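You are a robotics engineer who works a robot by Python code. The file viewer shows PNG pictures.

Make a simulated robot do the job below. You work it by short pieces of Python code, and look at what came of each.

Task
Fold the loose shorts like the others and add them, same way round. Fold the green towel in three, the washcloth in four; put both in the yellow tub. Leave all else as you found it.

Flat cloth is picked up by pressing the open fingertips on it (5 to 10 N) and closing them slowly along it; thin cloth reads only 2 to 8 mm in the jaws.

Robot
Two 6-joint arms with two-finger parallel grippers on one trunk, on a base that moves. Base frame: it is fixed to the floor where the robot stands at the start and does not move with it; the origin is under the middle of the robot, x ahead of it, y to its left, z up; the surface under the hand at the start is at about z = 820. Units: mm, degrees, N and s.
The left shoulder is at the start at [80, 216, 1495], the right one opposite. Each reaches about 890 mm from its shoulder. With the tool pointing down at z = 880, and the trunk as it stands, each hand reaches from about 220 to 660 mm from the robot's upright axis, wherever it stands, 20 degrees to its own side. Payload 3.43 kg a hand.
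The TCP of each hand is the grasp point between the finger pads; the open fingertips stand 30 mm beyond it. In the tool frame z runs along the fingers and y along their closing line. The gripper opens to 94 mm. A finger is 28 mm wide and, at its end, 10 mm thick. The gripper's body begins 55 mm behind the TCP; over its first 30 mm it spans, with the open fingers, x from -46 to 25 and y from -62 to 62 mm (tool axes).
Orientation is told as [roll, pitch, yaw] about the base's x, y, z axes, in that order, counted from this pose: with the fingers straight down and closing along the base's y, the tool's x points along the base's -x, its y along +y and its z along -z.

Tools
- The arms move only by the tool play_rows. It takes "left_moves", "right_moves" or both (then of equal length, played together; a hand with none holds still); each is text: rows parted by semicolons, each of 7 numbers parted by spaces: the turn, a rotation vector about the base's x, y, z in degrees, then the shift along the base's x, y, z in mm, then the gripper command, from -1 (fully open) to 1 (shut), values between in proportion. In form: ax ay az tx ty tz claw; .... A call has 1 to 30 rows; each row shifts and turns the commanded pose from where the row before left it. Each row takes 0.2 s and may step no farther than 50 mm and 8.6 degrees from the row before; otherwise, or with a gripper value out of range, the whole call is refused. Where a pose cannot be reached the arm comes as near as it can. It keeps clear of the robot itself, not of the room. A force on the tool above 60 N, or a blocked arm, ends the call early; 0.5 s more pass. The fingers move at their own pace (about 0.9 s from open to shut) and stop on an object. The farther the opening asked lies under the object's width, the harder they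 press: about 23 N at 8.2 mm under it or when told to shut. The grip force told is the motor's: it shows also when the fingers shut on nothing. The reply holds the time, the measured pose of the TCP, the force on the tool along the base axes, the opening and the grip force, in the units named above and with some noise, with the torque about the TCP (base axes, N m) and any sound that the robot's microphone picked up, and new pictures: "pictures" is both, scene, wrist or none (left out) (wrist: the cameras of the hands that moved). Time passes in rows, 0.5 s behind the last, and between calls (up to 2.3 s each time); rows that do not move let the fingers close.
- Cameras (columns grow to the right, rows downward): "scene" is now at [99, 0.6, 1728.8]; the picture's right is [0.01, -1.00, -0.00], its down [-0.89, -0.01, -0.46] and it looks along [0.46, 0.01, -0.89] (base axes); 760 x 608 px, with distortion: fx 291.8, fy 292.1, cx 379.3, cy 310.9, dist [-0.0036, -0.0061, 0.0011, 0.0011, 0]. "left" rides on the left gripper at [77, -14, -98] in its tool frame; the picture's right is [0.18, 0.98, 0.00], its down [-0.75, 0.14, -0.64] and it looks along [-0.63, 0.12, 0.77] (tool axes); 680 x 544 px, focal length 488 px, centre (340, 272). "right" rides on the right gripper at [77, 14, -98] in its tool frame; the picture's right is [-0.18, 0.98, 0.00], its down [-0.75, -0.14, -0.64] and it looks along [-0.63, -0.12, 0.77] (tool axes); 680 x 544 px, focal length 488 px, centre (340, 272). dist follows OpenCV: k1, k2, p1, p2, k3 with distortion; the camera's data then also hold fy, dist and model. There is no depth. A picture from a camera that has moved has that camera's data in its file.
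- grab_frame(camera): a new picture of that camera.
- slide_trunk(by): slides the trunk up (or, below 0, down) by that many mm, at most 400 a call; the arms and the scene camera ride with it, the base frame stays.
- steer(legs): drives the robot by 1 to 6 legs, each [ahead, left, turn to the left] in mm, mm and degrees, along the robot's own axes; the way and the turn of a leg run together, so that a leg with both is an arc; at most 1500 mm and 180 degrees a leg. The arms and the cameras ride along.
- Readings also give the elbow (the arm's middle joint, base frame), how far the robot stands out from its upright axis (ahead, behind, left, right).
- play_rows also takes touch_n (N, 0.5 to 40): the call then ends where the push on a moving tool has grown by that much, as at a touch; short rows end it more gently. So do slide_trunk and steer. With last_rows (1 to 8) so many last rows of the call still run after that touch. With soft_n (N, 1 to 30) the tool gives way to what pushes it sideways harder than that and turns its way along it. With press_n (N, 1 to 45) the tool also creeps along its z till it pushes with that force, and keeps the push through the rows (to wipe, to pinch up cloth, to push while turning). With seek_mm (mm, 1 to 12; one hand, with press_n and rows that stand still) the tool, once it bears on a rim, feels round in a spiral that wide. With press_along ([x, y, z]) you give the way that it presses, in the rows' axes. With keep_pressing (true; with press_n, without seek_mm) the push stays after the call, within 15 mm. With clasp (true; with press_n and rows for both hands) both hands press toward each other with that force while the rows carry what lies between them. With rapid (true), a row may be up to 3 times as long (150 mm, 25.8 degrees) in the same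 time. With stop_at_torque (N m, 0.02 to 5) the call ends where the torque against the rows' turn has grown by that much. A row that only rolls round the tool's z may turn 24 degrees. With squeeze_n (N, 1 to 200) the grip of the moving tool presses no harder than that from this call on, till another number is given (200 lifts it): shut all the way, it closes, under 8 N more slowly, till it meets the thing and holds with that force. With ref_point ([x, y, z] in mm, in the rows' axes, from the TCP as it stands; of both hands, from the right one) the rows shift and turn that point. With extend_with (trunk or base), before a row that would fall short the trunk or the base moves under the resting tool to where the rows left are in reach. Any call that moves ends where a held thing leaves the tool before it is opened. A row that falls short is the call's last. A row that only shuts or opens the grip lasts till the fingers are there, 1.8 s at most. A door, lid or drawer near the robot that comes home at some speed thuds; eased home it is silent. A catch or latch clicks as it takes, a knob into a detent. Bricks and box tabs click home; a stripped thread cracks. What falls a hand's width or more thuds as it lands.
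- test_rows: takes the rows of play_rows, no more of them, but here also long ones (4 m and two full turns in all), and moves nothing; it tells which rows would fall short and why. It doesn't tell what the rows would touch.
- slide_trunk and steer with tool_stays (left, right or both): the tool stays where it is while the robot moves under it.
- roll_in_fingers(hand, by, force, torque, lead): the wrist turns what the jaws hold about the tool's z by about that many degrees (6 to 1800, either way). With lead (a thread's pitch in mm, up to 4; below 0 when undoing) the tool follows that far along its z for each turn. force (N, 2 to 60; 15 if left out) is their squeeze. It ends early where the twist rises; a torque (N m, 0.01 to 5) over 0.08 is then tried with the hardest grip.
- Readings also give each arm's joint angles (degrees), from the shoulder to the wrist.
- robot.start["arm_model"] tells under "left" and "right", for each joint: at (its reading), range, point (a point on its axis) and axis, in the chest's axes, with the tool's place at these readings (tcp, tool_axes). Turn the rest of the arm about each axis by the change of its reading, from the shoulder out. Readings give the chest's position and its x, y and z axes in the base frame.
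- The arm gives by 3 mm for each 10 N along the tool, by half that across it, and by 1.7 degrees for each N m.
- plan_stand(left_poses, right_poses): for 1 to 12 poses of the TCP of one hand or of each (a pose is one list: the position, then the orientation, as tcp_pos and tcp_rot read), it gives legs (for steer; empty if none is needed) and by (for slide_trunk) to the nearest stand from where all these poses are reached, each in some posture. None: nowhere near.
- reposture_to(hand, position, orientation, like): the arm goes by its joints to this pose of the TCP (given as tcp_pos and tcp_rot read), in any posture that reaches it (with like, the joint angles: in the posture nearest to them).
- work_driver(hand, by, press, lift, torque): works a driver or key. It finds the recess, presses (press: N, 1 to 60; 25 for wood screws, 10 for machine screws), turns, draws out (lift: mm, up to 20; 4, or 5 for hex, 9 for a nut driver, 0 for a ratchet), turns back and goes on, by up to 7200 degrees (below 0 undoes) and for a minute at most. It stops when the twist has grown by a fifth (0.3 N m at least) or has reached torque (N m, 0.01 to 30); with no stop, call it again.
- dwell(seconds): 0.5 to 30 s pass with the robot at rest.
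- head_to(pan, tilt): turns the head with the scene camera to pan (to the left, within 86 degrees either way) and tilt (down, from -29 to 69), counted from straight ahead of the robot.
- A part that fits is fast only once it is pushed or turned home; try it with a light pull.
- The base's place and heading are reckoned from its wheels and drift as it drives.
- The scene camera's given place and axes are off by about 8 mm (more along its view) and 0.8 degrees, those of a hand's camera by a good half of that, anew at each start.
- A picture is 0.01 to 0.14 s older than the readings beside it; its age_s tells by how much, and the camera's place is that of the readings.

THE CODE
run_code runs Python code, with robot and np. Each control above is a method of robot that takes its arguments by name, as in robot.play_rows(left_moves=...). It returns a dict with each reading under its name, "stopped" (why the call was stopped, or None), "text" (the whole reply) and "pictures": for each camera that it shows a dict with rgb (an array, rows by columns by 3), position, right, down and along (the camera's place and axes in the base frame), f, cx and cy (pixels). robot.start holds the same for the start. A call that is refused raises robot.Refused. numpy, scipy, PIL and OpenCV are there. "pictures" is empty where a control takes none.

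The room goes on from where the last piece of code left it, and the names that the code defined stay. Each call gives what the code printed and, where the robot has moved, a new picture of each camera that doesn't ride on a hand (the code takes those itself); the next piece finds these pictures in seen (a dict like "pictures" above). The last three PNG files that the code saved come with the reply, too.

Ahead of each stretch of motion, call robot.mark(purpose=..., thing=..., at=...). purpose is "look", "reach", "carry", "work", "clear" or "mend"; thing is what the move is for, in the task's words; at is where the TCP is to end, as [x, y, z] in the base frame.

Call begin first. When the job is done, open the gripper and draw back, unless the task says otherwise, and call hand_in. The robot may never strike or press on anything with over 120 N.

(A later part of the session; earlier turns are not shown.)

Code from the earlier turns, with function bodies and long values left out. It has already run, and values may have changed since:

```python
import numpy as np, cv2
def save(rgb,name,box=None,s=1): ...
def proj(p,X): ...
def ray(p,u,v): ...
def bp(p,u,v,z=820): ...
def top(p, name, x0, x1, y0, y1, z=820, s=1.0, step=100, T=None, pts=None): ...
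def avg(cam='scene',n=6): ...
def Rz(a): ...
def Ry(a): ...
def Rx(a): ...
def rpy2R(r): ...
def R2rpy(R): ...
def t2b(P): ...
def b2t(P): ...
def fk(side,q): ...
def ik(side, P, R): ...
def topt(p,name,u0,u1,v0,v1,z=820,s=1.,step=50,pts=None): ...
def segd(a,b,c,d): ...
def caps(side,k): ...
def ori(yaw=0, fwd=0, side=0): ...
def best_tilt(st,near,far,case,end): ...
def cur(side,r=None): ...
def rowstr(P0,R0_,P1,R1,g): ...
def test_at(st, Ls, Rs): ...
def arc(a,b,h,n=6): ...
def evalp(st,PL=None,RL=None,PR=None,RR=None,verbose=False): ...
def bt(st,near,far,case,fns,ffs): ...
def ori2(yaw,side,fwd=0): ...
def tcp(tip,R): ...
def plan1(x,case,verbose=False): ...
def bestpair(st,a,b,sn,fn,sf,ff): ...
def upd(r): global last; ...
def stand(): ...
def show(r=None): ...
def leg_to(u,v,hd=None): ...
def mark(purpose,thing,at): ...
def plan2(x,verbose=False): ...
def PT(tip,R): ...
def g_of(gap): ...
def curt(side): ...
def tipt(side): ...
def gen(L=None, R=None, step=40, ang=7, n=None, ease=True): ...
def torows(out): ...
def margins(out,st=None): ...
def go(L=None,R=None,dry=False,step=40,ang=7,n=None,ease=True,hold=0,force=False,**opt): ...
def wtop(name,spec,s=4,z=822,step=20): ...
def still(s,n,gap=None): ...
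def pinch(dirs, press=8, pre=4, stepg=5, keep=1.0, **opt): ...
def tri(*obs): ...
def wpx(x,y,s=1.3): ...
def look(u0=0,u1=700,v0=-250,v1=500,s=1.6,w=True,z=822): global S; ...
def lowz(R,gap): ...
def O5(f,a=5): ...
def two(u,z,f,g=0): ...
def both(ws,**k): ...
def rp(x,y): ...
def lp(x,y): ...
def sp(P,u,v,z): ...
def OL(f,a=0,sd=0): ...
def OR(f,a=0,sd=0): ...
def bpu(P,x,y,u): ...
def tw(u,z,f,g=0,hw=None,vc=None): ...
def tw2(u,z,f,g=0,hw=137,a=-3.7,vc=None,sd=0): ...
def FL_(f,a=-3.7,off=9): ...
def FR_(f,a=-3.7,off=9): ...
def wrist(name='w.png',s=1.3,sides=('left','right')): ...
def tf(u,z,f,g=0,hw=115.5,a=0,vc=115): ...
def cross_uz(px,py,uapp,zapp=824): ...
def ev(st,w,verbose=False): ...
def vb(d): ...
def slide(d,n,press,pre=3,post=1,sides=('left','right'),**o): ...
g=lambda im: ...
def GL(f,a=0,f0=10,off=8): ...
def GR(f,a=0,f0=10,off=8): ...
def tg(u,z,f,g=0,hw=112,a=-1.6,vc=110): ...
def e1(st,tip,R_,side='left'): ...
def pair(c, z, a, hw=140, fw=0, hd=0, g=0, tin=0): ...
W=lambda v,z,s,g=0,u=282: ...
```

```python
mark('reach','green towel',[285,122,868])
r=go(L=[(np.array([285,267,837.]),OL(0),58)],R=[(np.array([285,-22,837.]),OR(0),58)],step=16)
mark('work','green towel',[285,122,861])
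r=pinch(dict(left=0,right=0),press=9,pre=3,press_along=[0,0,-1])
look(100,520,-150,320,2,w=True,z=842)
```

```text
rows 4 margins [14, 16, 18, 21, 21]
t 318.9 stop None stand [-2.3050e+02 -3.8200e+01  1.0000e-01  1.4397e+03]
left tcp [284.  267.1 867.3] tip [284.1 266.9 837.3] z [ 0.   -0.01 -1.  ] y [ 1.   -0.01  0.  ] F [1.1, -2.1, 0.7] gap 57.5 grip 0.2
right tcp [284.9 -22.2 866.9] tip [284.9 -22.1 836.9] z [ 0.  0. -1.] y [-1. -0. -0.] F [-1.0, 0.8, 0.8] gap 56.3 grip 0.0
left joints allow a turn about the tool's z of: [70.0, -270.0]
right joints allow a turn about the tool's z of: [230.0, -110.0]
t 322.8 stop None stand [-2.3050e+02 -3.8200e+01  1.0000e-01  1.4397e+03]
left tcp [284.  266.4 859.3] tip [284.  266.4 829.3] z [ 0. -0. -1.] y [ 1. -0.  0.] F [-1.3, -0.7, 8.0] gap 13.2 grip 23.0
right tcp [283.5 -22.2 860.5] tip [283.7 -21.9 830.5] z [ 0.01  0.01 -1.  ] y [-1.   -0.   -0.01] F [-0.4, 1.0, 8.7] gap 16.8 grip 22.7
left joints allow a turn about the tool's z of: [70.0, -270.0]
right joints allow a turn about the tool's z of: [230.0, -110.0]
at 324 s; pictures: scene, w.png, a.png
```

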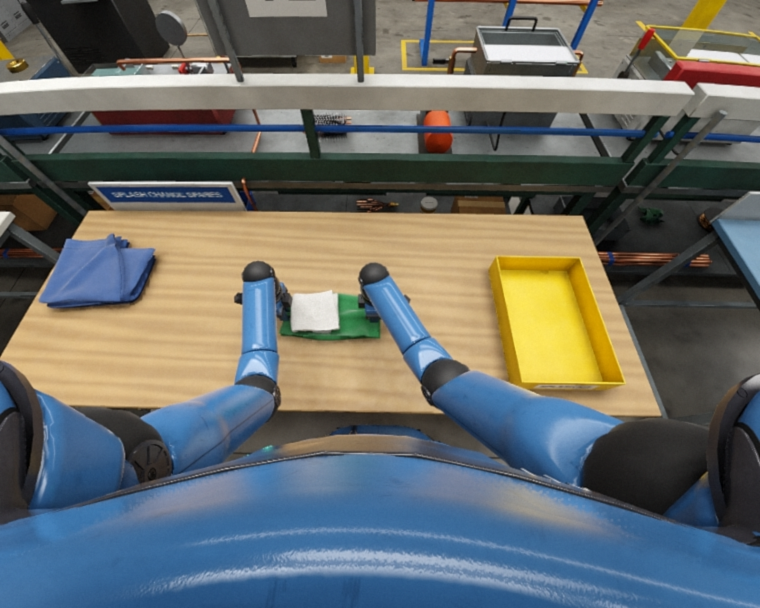

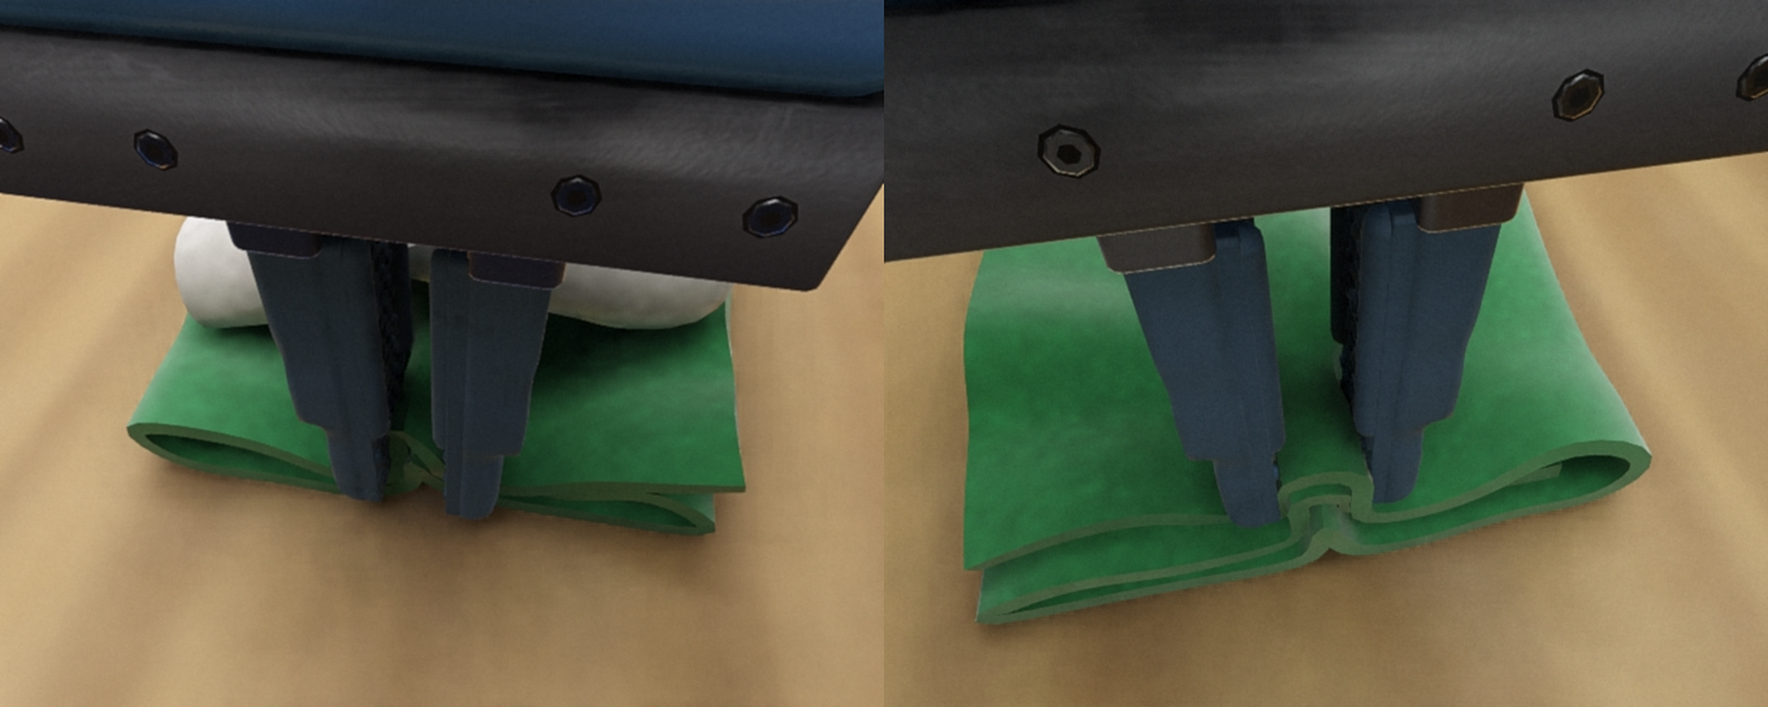

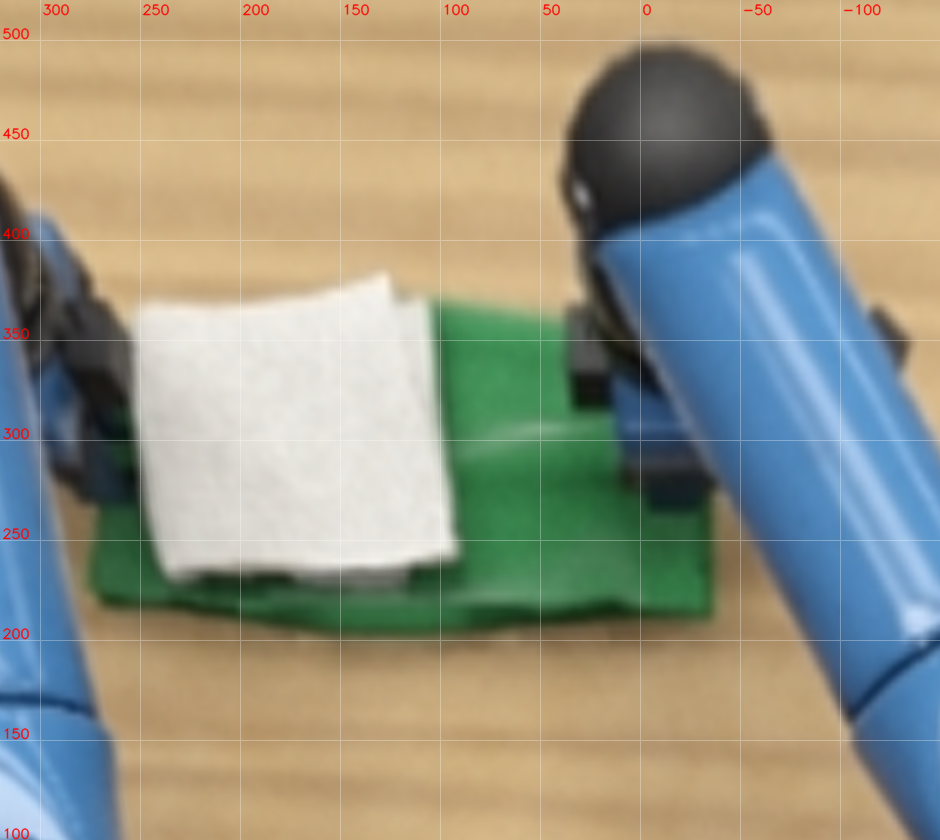

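```python
mark('carry','green towel and washcloth',[284,122,935])
r=both([pair((284,122),850,0,hw=143),pair((284,122),905,0,hw=139)],step=12)
look(100,520,-150,320,2,w=True,z=880)
```

```text
rows 8 margins [21, 21, 21, 20, 18, 16, 14, 12, 11]
t 326.6 stop None stand [-2.3050e+02 -3.8200e+01  1.0000e-01  1.4397e+03]
left tcp [285.  261.9 930.1] tip [285.  261.9 900.1] z [ 0.  0. -1.] y [1. 0. 0.] F [-0.4, -1.0, -2.4] gap 13.0 grip 23.1
right tcp [284.8 -17.1 931.8] tip [284.7 -17.3 901.8] z [-0.   -0.01 -1.  ] y [-1.  0.  0.] F [0.7, -0.2, -0.3] gap 16.6 grip 22.7
left joints allow a turn about the tool's z of: [70.0, -270.0]
right joints allow a turn about the tool's z of: [230.0, -110.0]
at 327 s; pictures: scene, w.png, a.png
```

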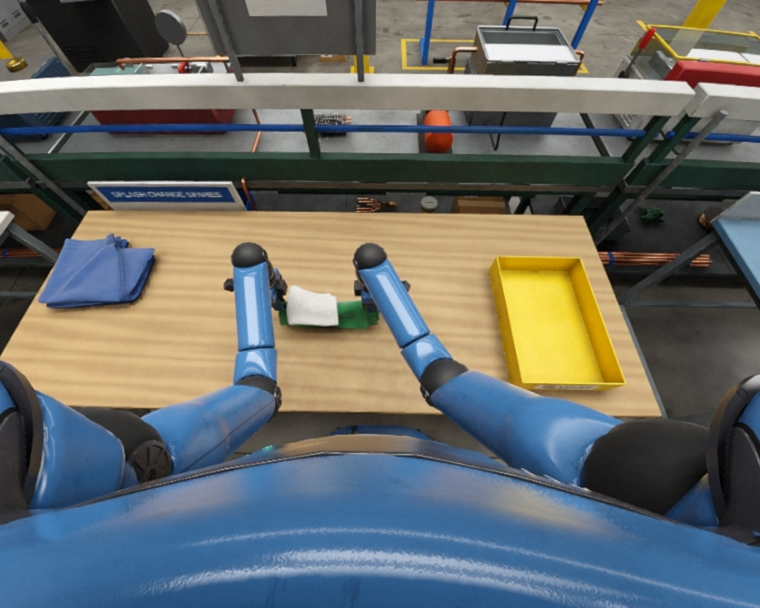

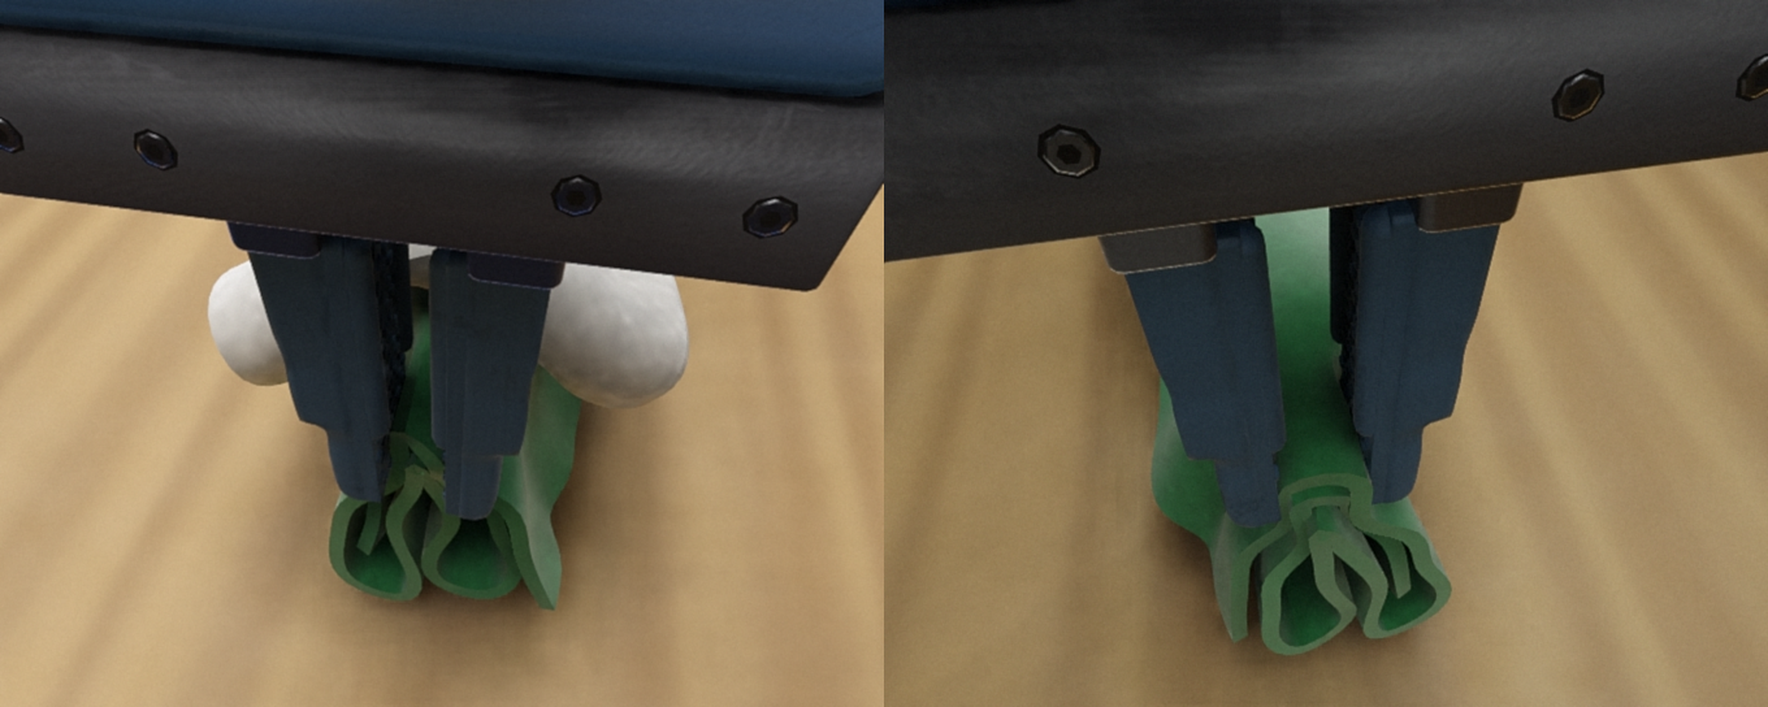

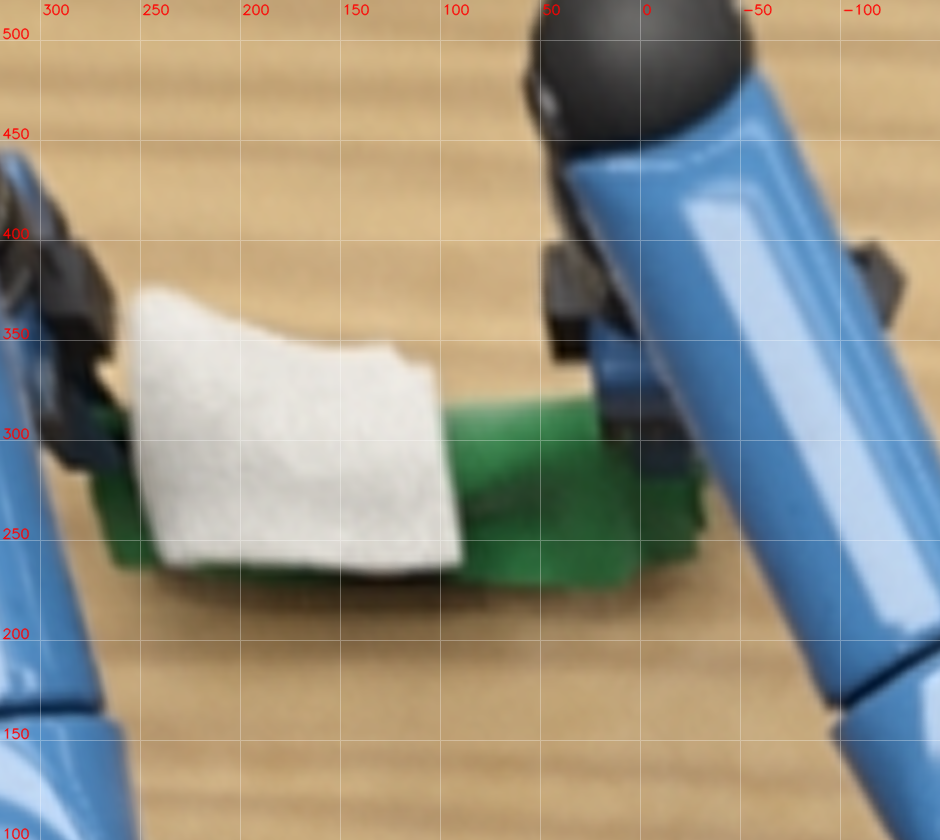

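```python
S=avg('scene',6)
save(cv2.resize(S['rgb'][235:410,470:645],None,fx=6,fy=6,interpolation=cv2.INTER_CUBIC),'s.png')
res=[]
for zs in (1470,1490,1505):
  for hd in (-45,-50,-55,-60,-65):
    for u0 in (-205,-220,-240):
      for v0 in (-380,-350,-320,-290,-260,-230):
        s=[u0,v0,hd,zs]
        m=[ev(s,pair((279,-565),829,-90,hw=144)),ev(s,pair((279,-565),1003,-90,hw=139,fw=8,hd=hd))]
        res.append((round(min(m)),s,np.round(m)))
res.sort(key=lambda x:-x[0])
for x in res[:16]: print(x)
```

```text
(8, [-205, -260, -60, 1470], array([8., 9.]))
(7, [-205, -290, -55, 1470], array([9., 7.]))
(7, [-220, -320, -55, 1470], array([10.,  7.]))
(7, [-205, -290, -60, 1470], array([10.,  7.]))
(7, [-220, -290, -60, 1470], array([10.,  7.]))
(7, [-205, -260, -65, 1470], array([9., 7.]))
(7, [-205, -380, -45, 1490], array([10.,  7.]))
(7, [-205, -350, -50, 1490], array([10.,  7.]))
(7, [-205, -320, -55, 1490], array([10.,  7.]))
(7, [-205, -290, -60, 1490], array([9., 7.]))
(6, [-220, -350, -50, 1470], array([10.,  6.]))
(6, [-240, -350, -50, 1470], array([6., 7.]))
(6, [-205, -320, -55, 1470], array([10.,  6.]))
(6, [-205, -230, -65, 1470], array([ 6., 10.]))
(6, [-220, -380, -45, 1490], array([6., 8.]))
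(6, [-220, -350, -50, 1490], array([6., 7.]))
at 327 s; pictures: s.png
```

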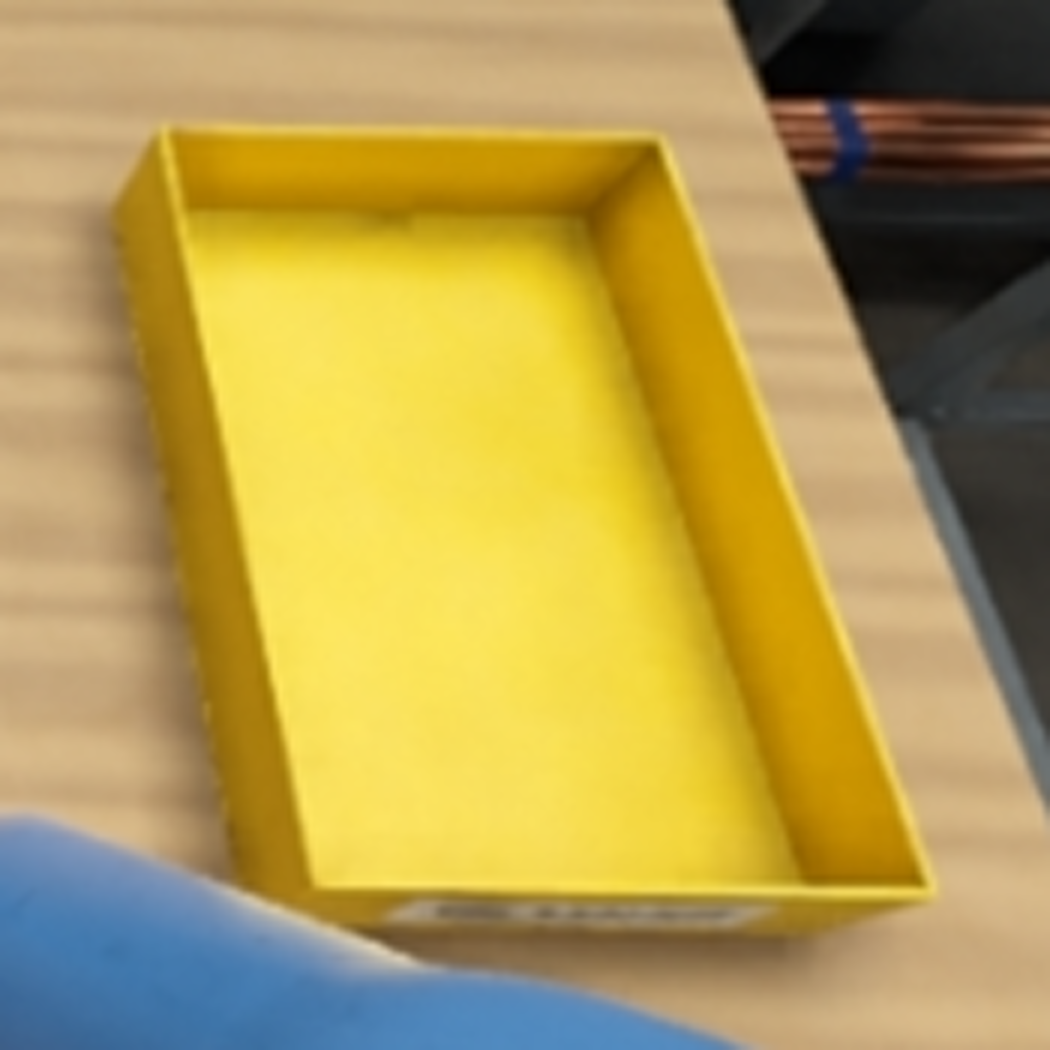

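```python
ST=np.array([-220,-330,-54.]); s0=stand()
d=Rz(-ST[2])[:2,:2]@(np.array([279,-565.])-ST[:2]); c=s0[:2]+Rz(s0[2])[:2,:2]@d; a=-90-ST[2]+s0[2]; print(c,a)
mark('carry','green towel and washcloth',[c[0],c[1],1033])
r=upd(robot.slide_trunk(by=36))
r=both([pair(((284+c[0])/2,(122+c[1])/2),978,a/2,hw=139.5,fw=5),pair(c,1003,a,hw=139.5,fw=8)],step=13,ang=3.5)
look(100,520,-50,420,2,w=True,z=980)
```

```text
[252.56967135 227.93432479] -35.93119890510097
rows 17 margins [12, 12, 11, 11, 11, 11, 11, 11, 10, 10, 9, 9, 8, 8, 8, 8, 8, 7]
t 332.7 stop None stand [-2.3040e+02 -3.8200e+01  1.0000e-01  1.4756e+03]
left tcp [ 330.7  340.6 1033.8] tip [ 334.8  340.4 1004.1] z [ 0.14 -0.01 -0.99] y [ 0.8  -0.59  0.11] F [-2.9, -2.8, -1.8] gap 12.4 grip 21.9
right tcp [ 166.8  114.8 1033.2] tip [ 170.8  114.8 1003.5] z [ 0.14  0.   -0.99] y [-0.8   0.59 -0.11] F [0.2, 0.7, 0.9] gap 16.2 grip 22.5
left joints allow a turn about the tool's z of: [20.0, -310.0]
right joints allow a turn about the tool's z of: [170.0, -160.0]
at 333 s; pictures: scene, w.png, a.png
```

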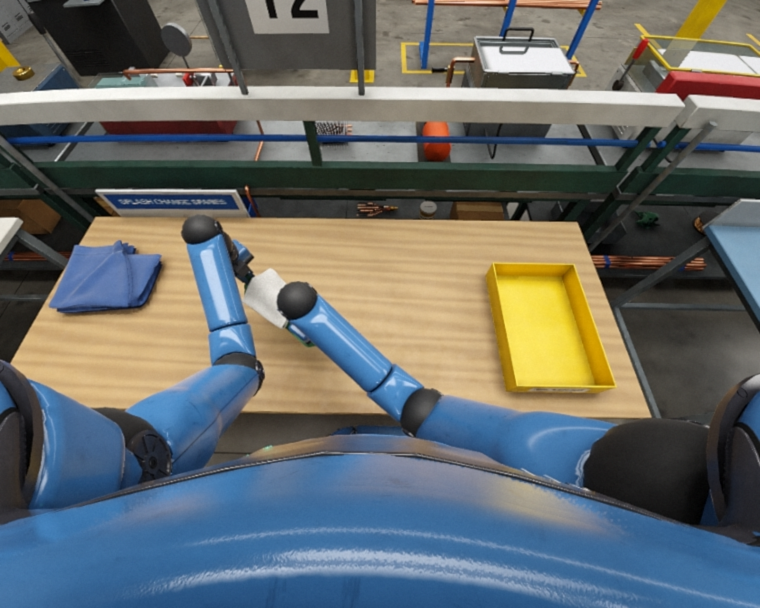

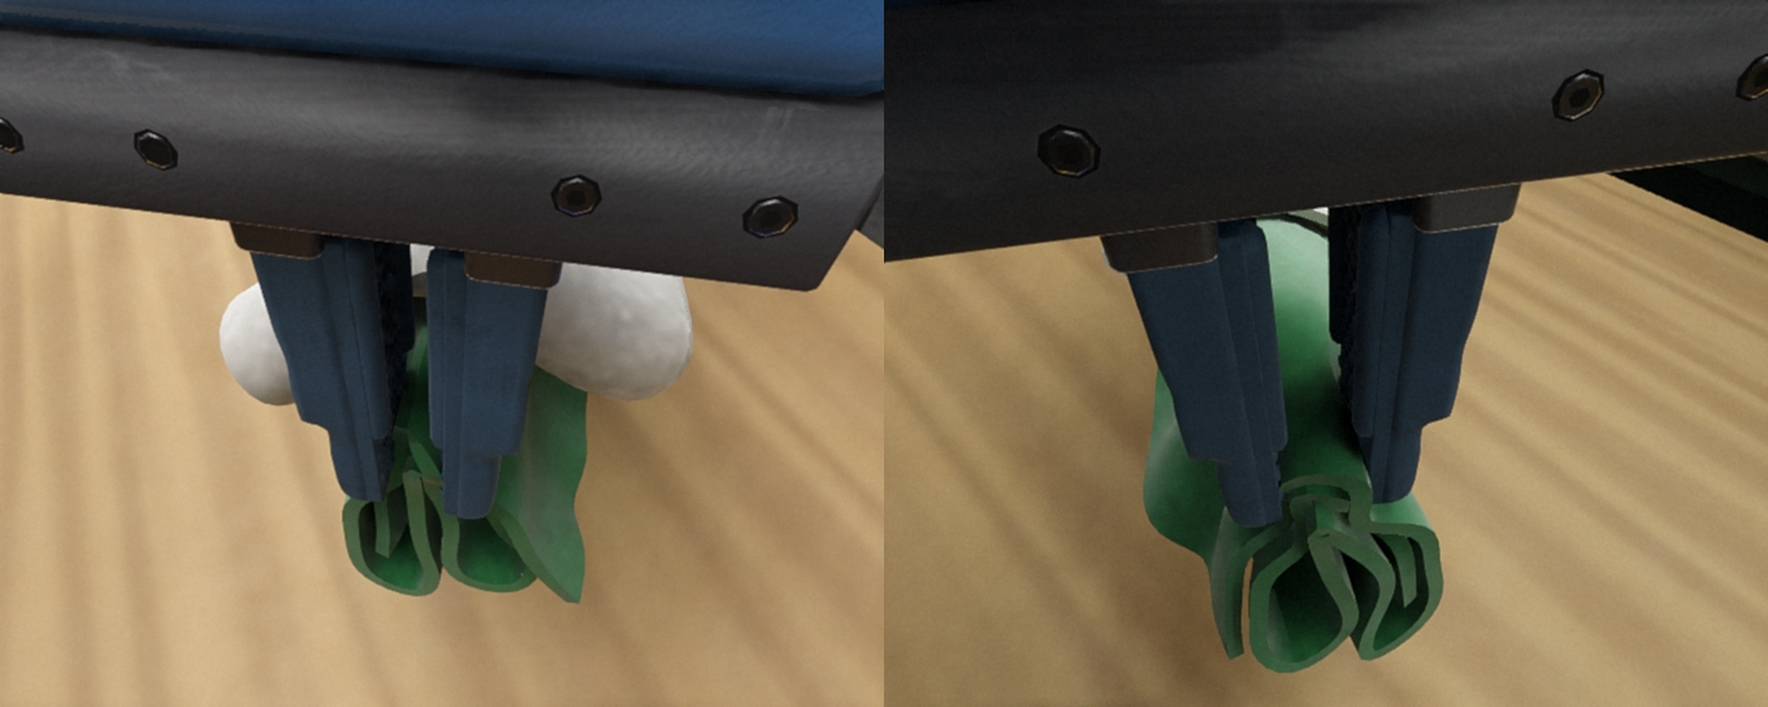

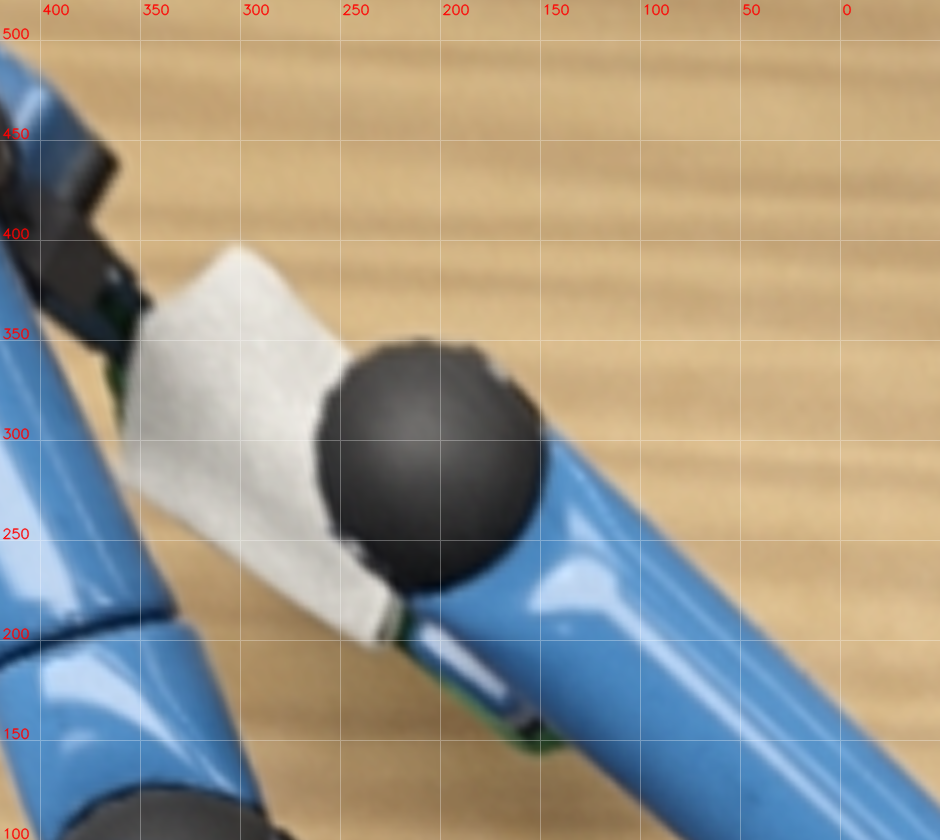

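```python
mark('carry','green towel and washcloth',[279,-565,1033])
r=upd(robot.steer(legs=[leg_to(-220,-322,-54)])); show()
wrist(); S=avg('scene',2); topt(S,'a.png',0,560,-800,-330,s=1.8,z=897)
```

```text
t 355.1 stop None stand [-220.9 -323.6  -54.4 1475.6]
left tcp [ 413.9 -552.7 1033.7] tip [ 416.2 -556.1 1004. ] z [ 0.08 -0.11 -0.99] y [-0.   -0.99  0.11] F [-0.5, 1.3, -0.3] gap 11.8 grip 21.2
right tcp [ 135.2 -553.1 1033.6] tip [ 137.7 -556.5 1003.9] z [ 0.08 -0.11 -0.99] y [ 0.    0.99 -0.11] F [0.6, 0.2, -0.2] gap 13.0 grip 19.0
at 356 s; pictures: scene, w.png, a.png
```

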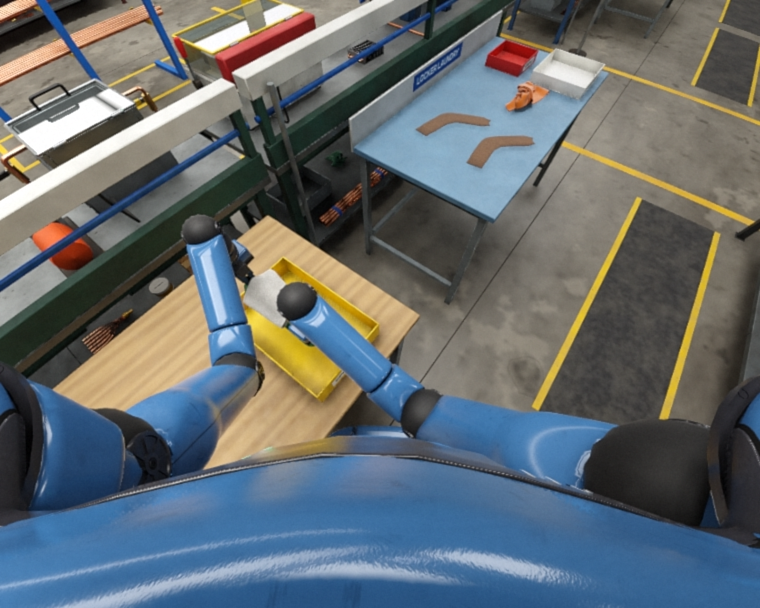

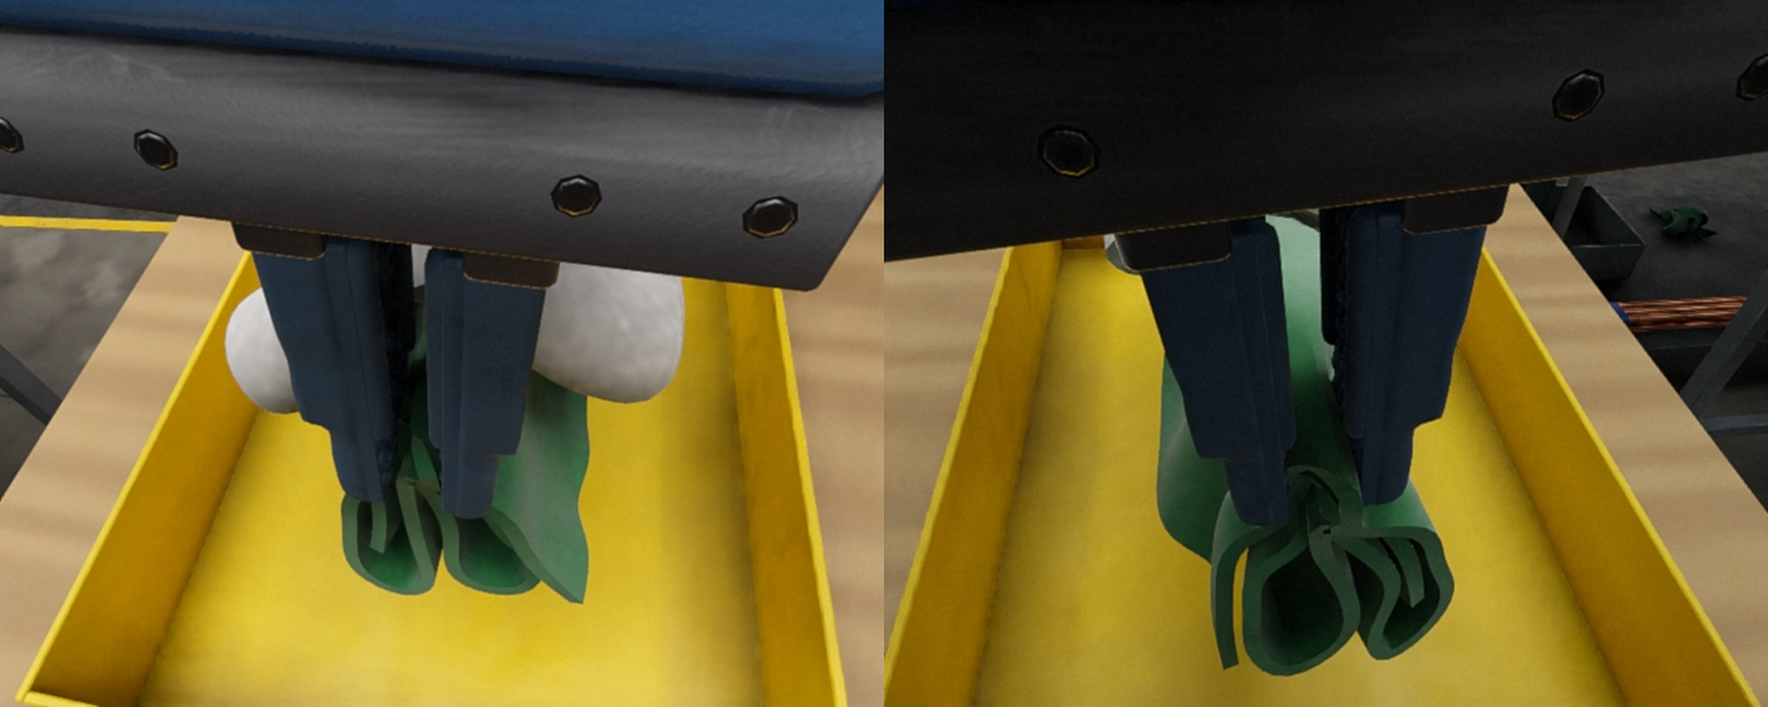

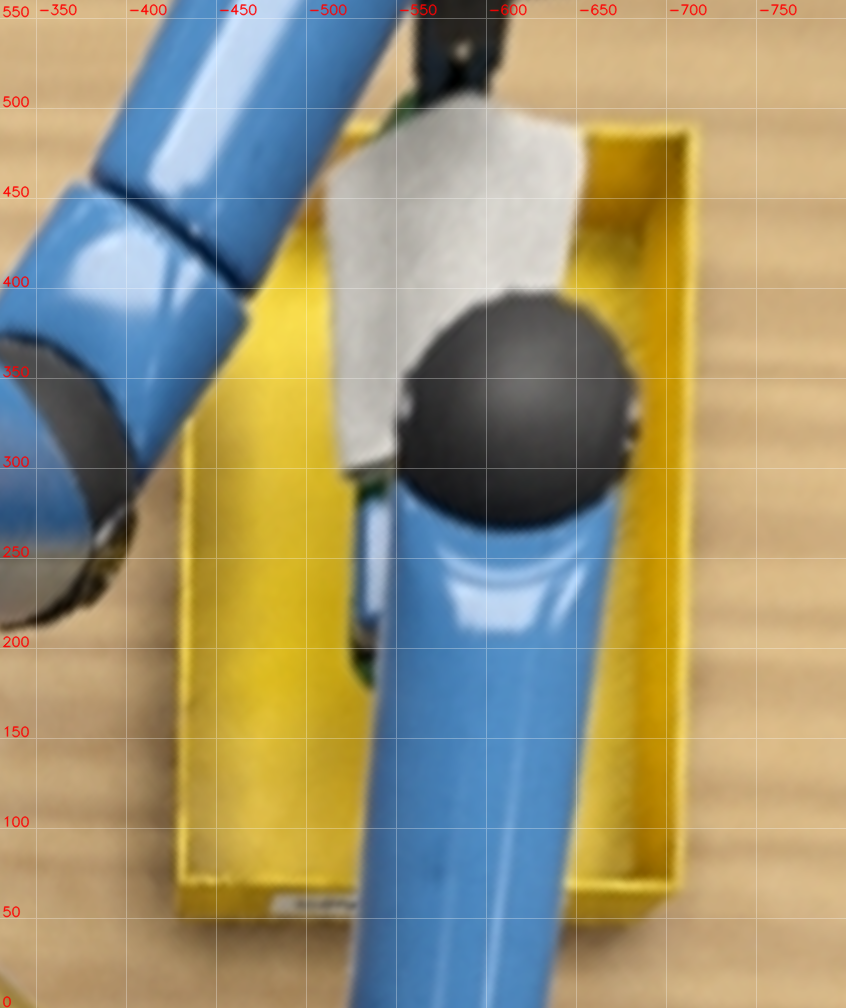

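```python
pts=[b2t(bp(*wpx(*px),897)) for px in [(250,255),(22,697),(778,290),(840,700),(1005,255),(890,610),(1490,255),(1762,700)]]
print(np.round(pts))
vc=float(np.mean([p[1] for p in pts])); print(vc)
CT=(277,vc)
mark('carry','green towel and washcloth',[277,vc,915])
r=both([pair(CT,950,-91,hw=140,fw=4,hd=-54),pair(CT,905,-91,hw=141,fw=1,hd=-54),pair(CT,882,-91,hw=142,fw=0,hd=-54)],step=14)
wrist(); S=avg('scene',2); topt(S,'a.png',0,560,-800,-330,s=1.8,z=860)
```

```text
[[ 252. -705.  897.]
 [ 476. -708.  897.]
 [ 260. -433.  897.]
 [ 432. -435.  897.]
 [ 374. -430.  897.]
 [ 170. -425.  897.]
 [ 358. -719.  897.]
 [  95. -718.  897.]]
-571.6305315177885
rows 11 margins [6, 7, 7, 8, 9, 9, 10, 10, 10, 10, 10, 11]
t 359.0 stop None stand [-220.8 -323.5  -54.4 1475.6]
left tcp [ 419.7 -573.1  911.6] tip [ 419.7 -573.1  881.6] z [ 0. -0. -1.] y [-0.02 -1.    0.  ] F [-0.9, -0.1, 0.7] gap 11.8 grip 20.8
right tcp [ 135.  -568.1  912.1] tip [ 135.  -568.3  882.1] z [-0.   -0.01 -1.  ] y [ 0.02  1.   -0.01] F [1.2, 0.9, 1.9] gap 13.0 grip 19.5
left joints allow a turn about the tool's z of: [20.0, -310.0]
right joints allow a turn about the tool's z of: [170.0, -160.0]
at 359 s; pictures: scene, w.png, a.png
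```

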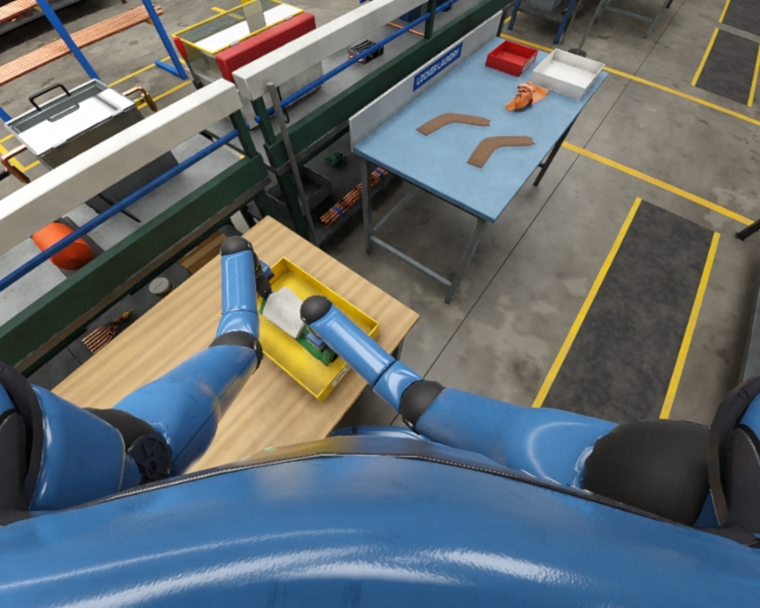

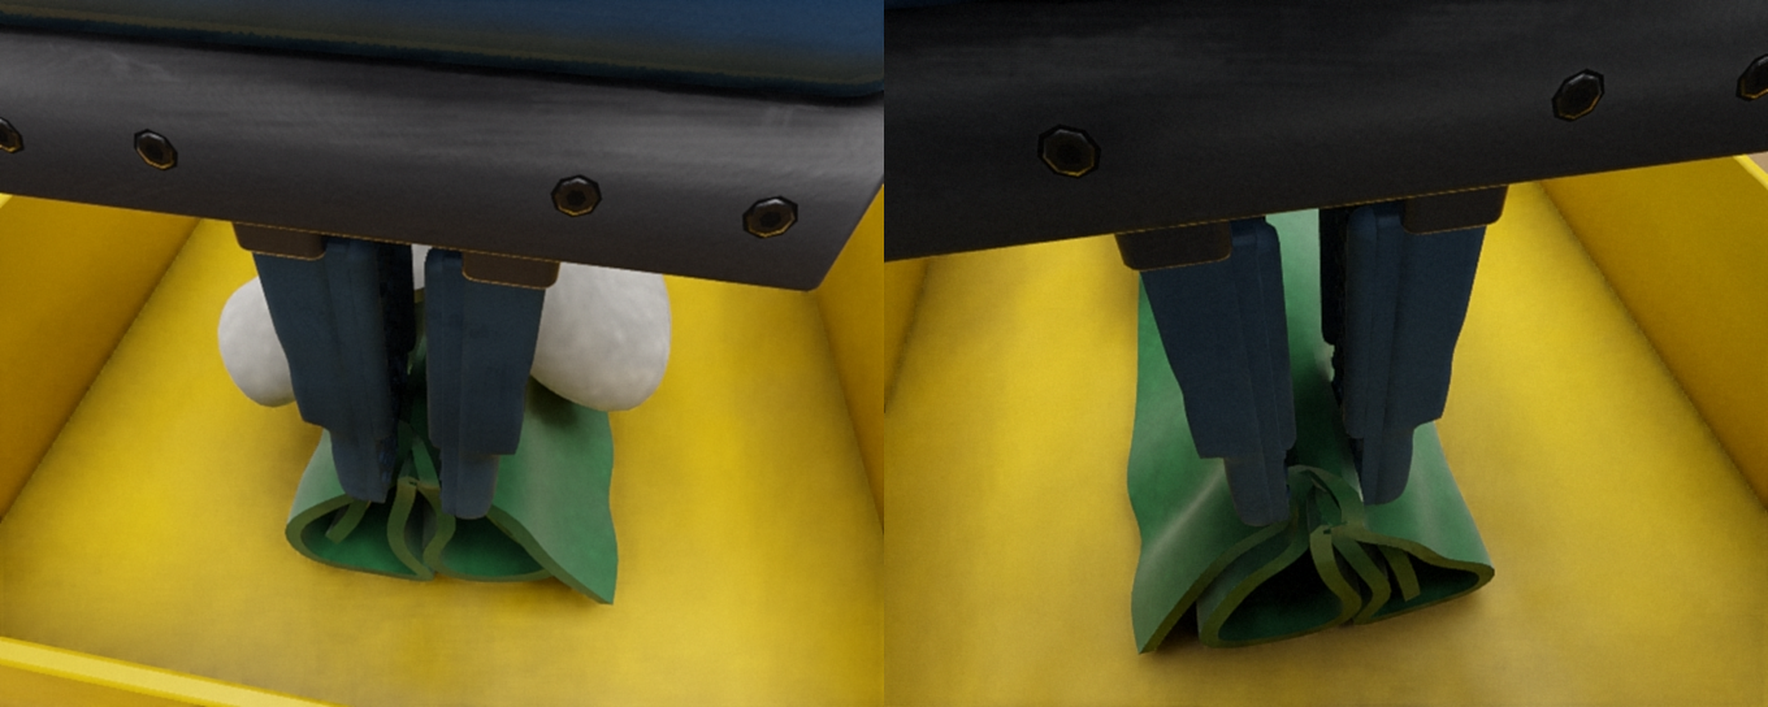

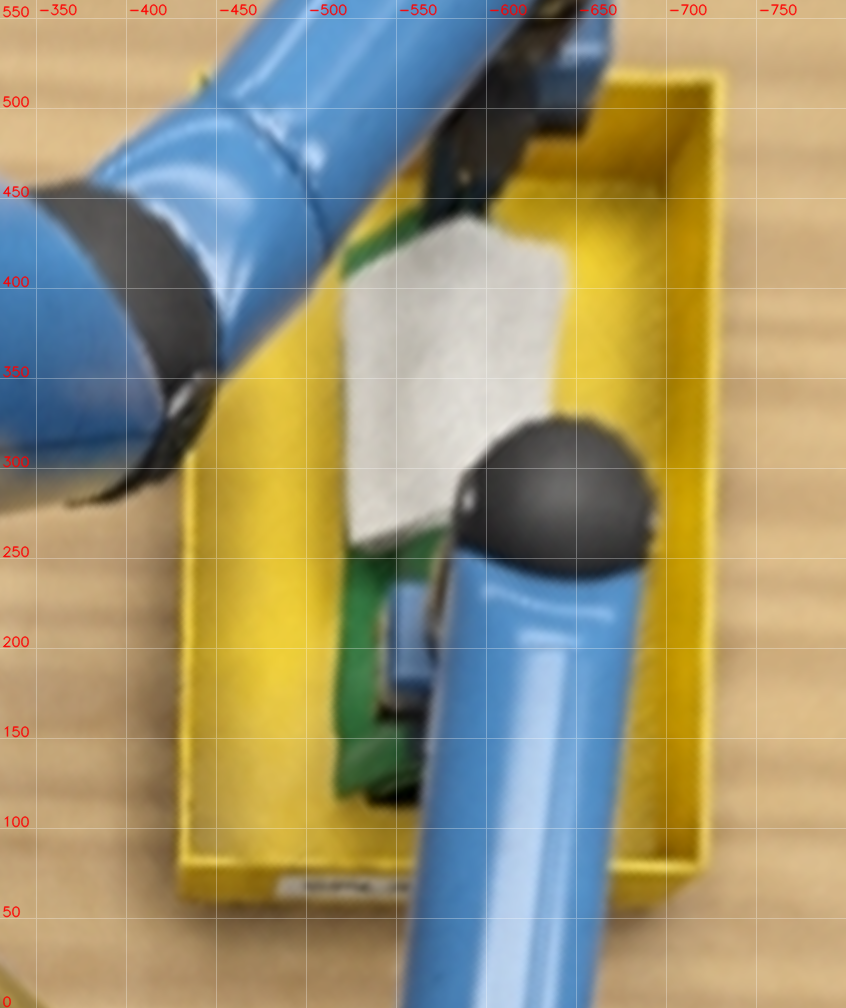

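```python
mark('work','green towel',[276,-626,879])
r=both([pair((276.6,-595),875,-91,hw=143),pair((276.3,-615),861,-91,hw=143.5),pair((276,-628),848,-91,hw=144)],step=9)
wrist(); S=avg('scene',2); topt(S,'a.png',0,560,-800,-330,s=1.8,z=845)
```

```text
rows 9 margins [10, 11, 12, 12, 13, 12, 8, 5, 2, 0]
t 361.5 stop None stand [-220.9 -323.4  -54.4 1475.7]
left tcp [ 419.8 -630.2  880. ] tip [ 419.8 -630.2  850. ] z [ 0.  0. -1.] y [-0.02 -1.   -0.  ] F [-2.7, 1.6, 0.7] gap 11.5 grip 21.4
right tcp [ 132.3 -625.7  879.5] tip [ 132.3 -625.3  849.5] z [ 0.    0.01 -1.  ] y [0.02 1.   0.01] F [2.0, 1.6, 5.2] gap 12.8 grip 18.5
left joints allow a turn about the tool's z of: [30.0, -310.0]
right joints allow a turn about the tool's z of: [180.0, -160.0]
at 361 s; pictures: scene, w.png, a.png
```

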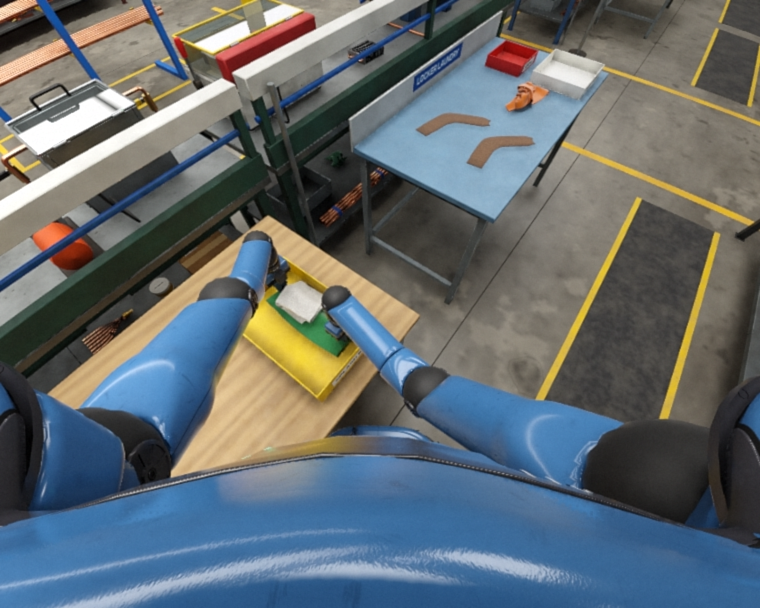

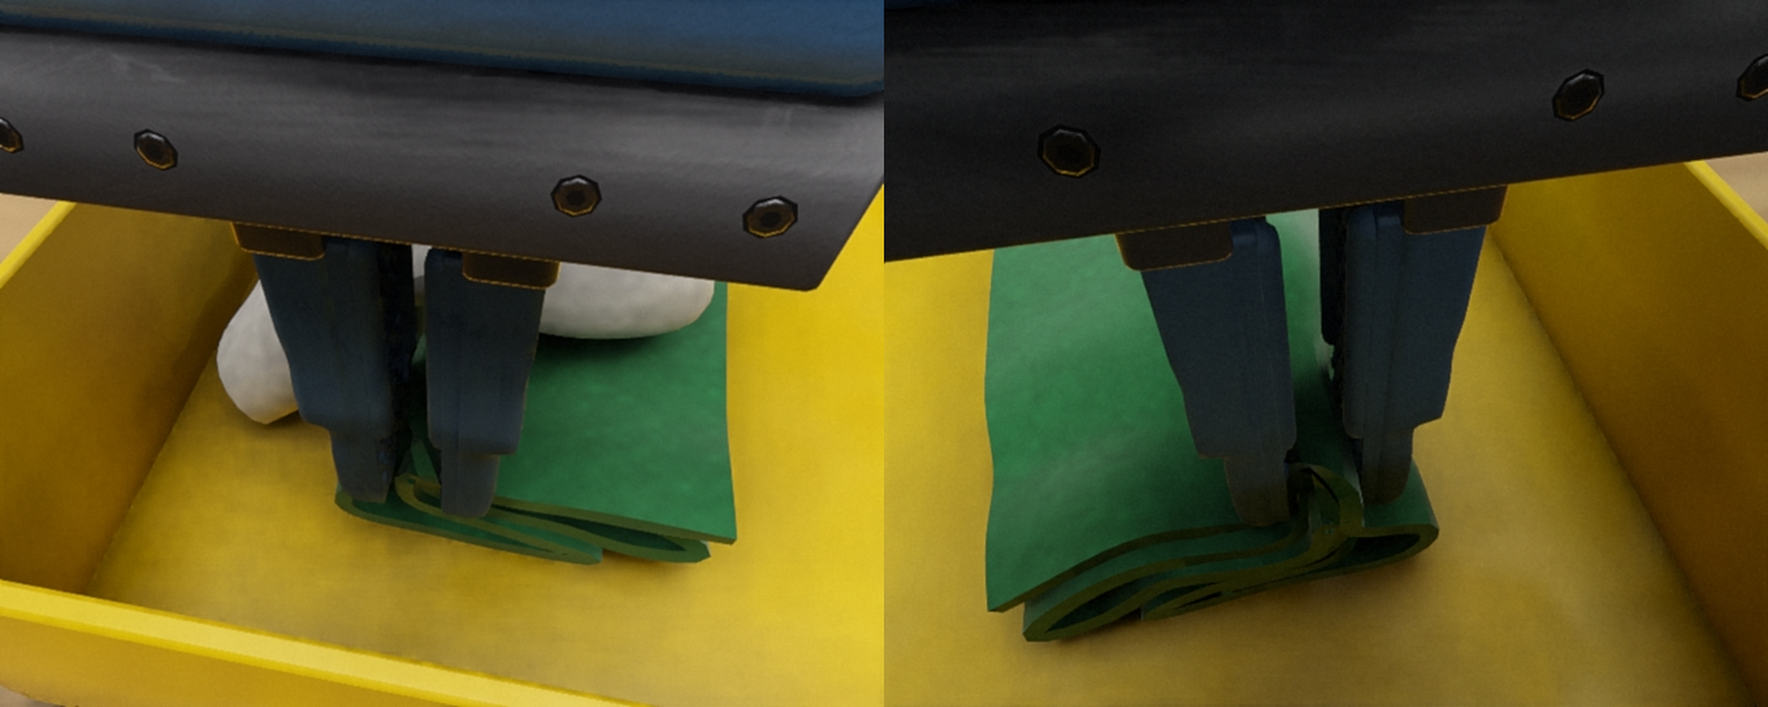

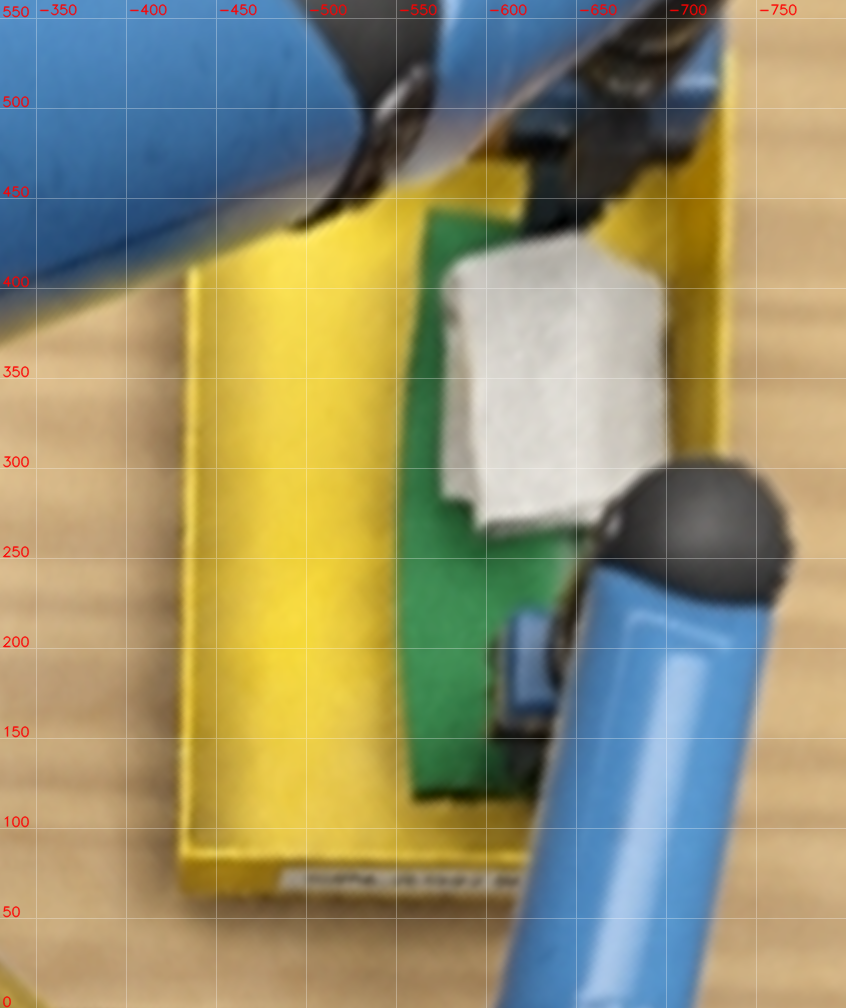

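```python
mark('work','green towel',[277,-535,874])
r=both([pair((276,-620),854,-91,hw=144),pair((276.4,-585),853,-91,hw=144),pair((277,-552),849,-91,hw=144),pair((277,-533),844,-91,hw=144)],step=9)
wrist(); S=avg('scene',2); topt(S,'a.png',0,560,-800,-330,s=1.8,z=845)
```

```text
rows 13 margins [1, 3, 4, 6, 8, 10, 12, 11, 10, 9, 8, 8, 7, 6]
t 364.6 stop None stand [-220.8 -323.5  -54.4 1475.7]
left tcp [ 420.  -536.8  875.3] tip [ 420.  -536.8  845.3] z [ 0.  0. -1.] y [-0.02 -1.    0.  ] F [-1.1, -2.7, 4.8] gap 11.5 grip 20.6
right tcp [ 132.8 -531.3  875.9] tip [ 133.  -531.4  845.9] z [ 0.01 -0.   -1.  ] y [ 0.02  1.   -0.  ] F [0.0, -2.8, 8.2] gap 12.8 grip 17.6
left joints allow a turn about the tool's z of: [20.0, -320.0]
right joints allow a turn about the tool's z of: [170.0, -170.0]
at 365 s; pictures: scene, w.png, a.png
```

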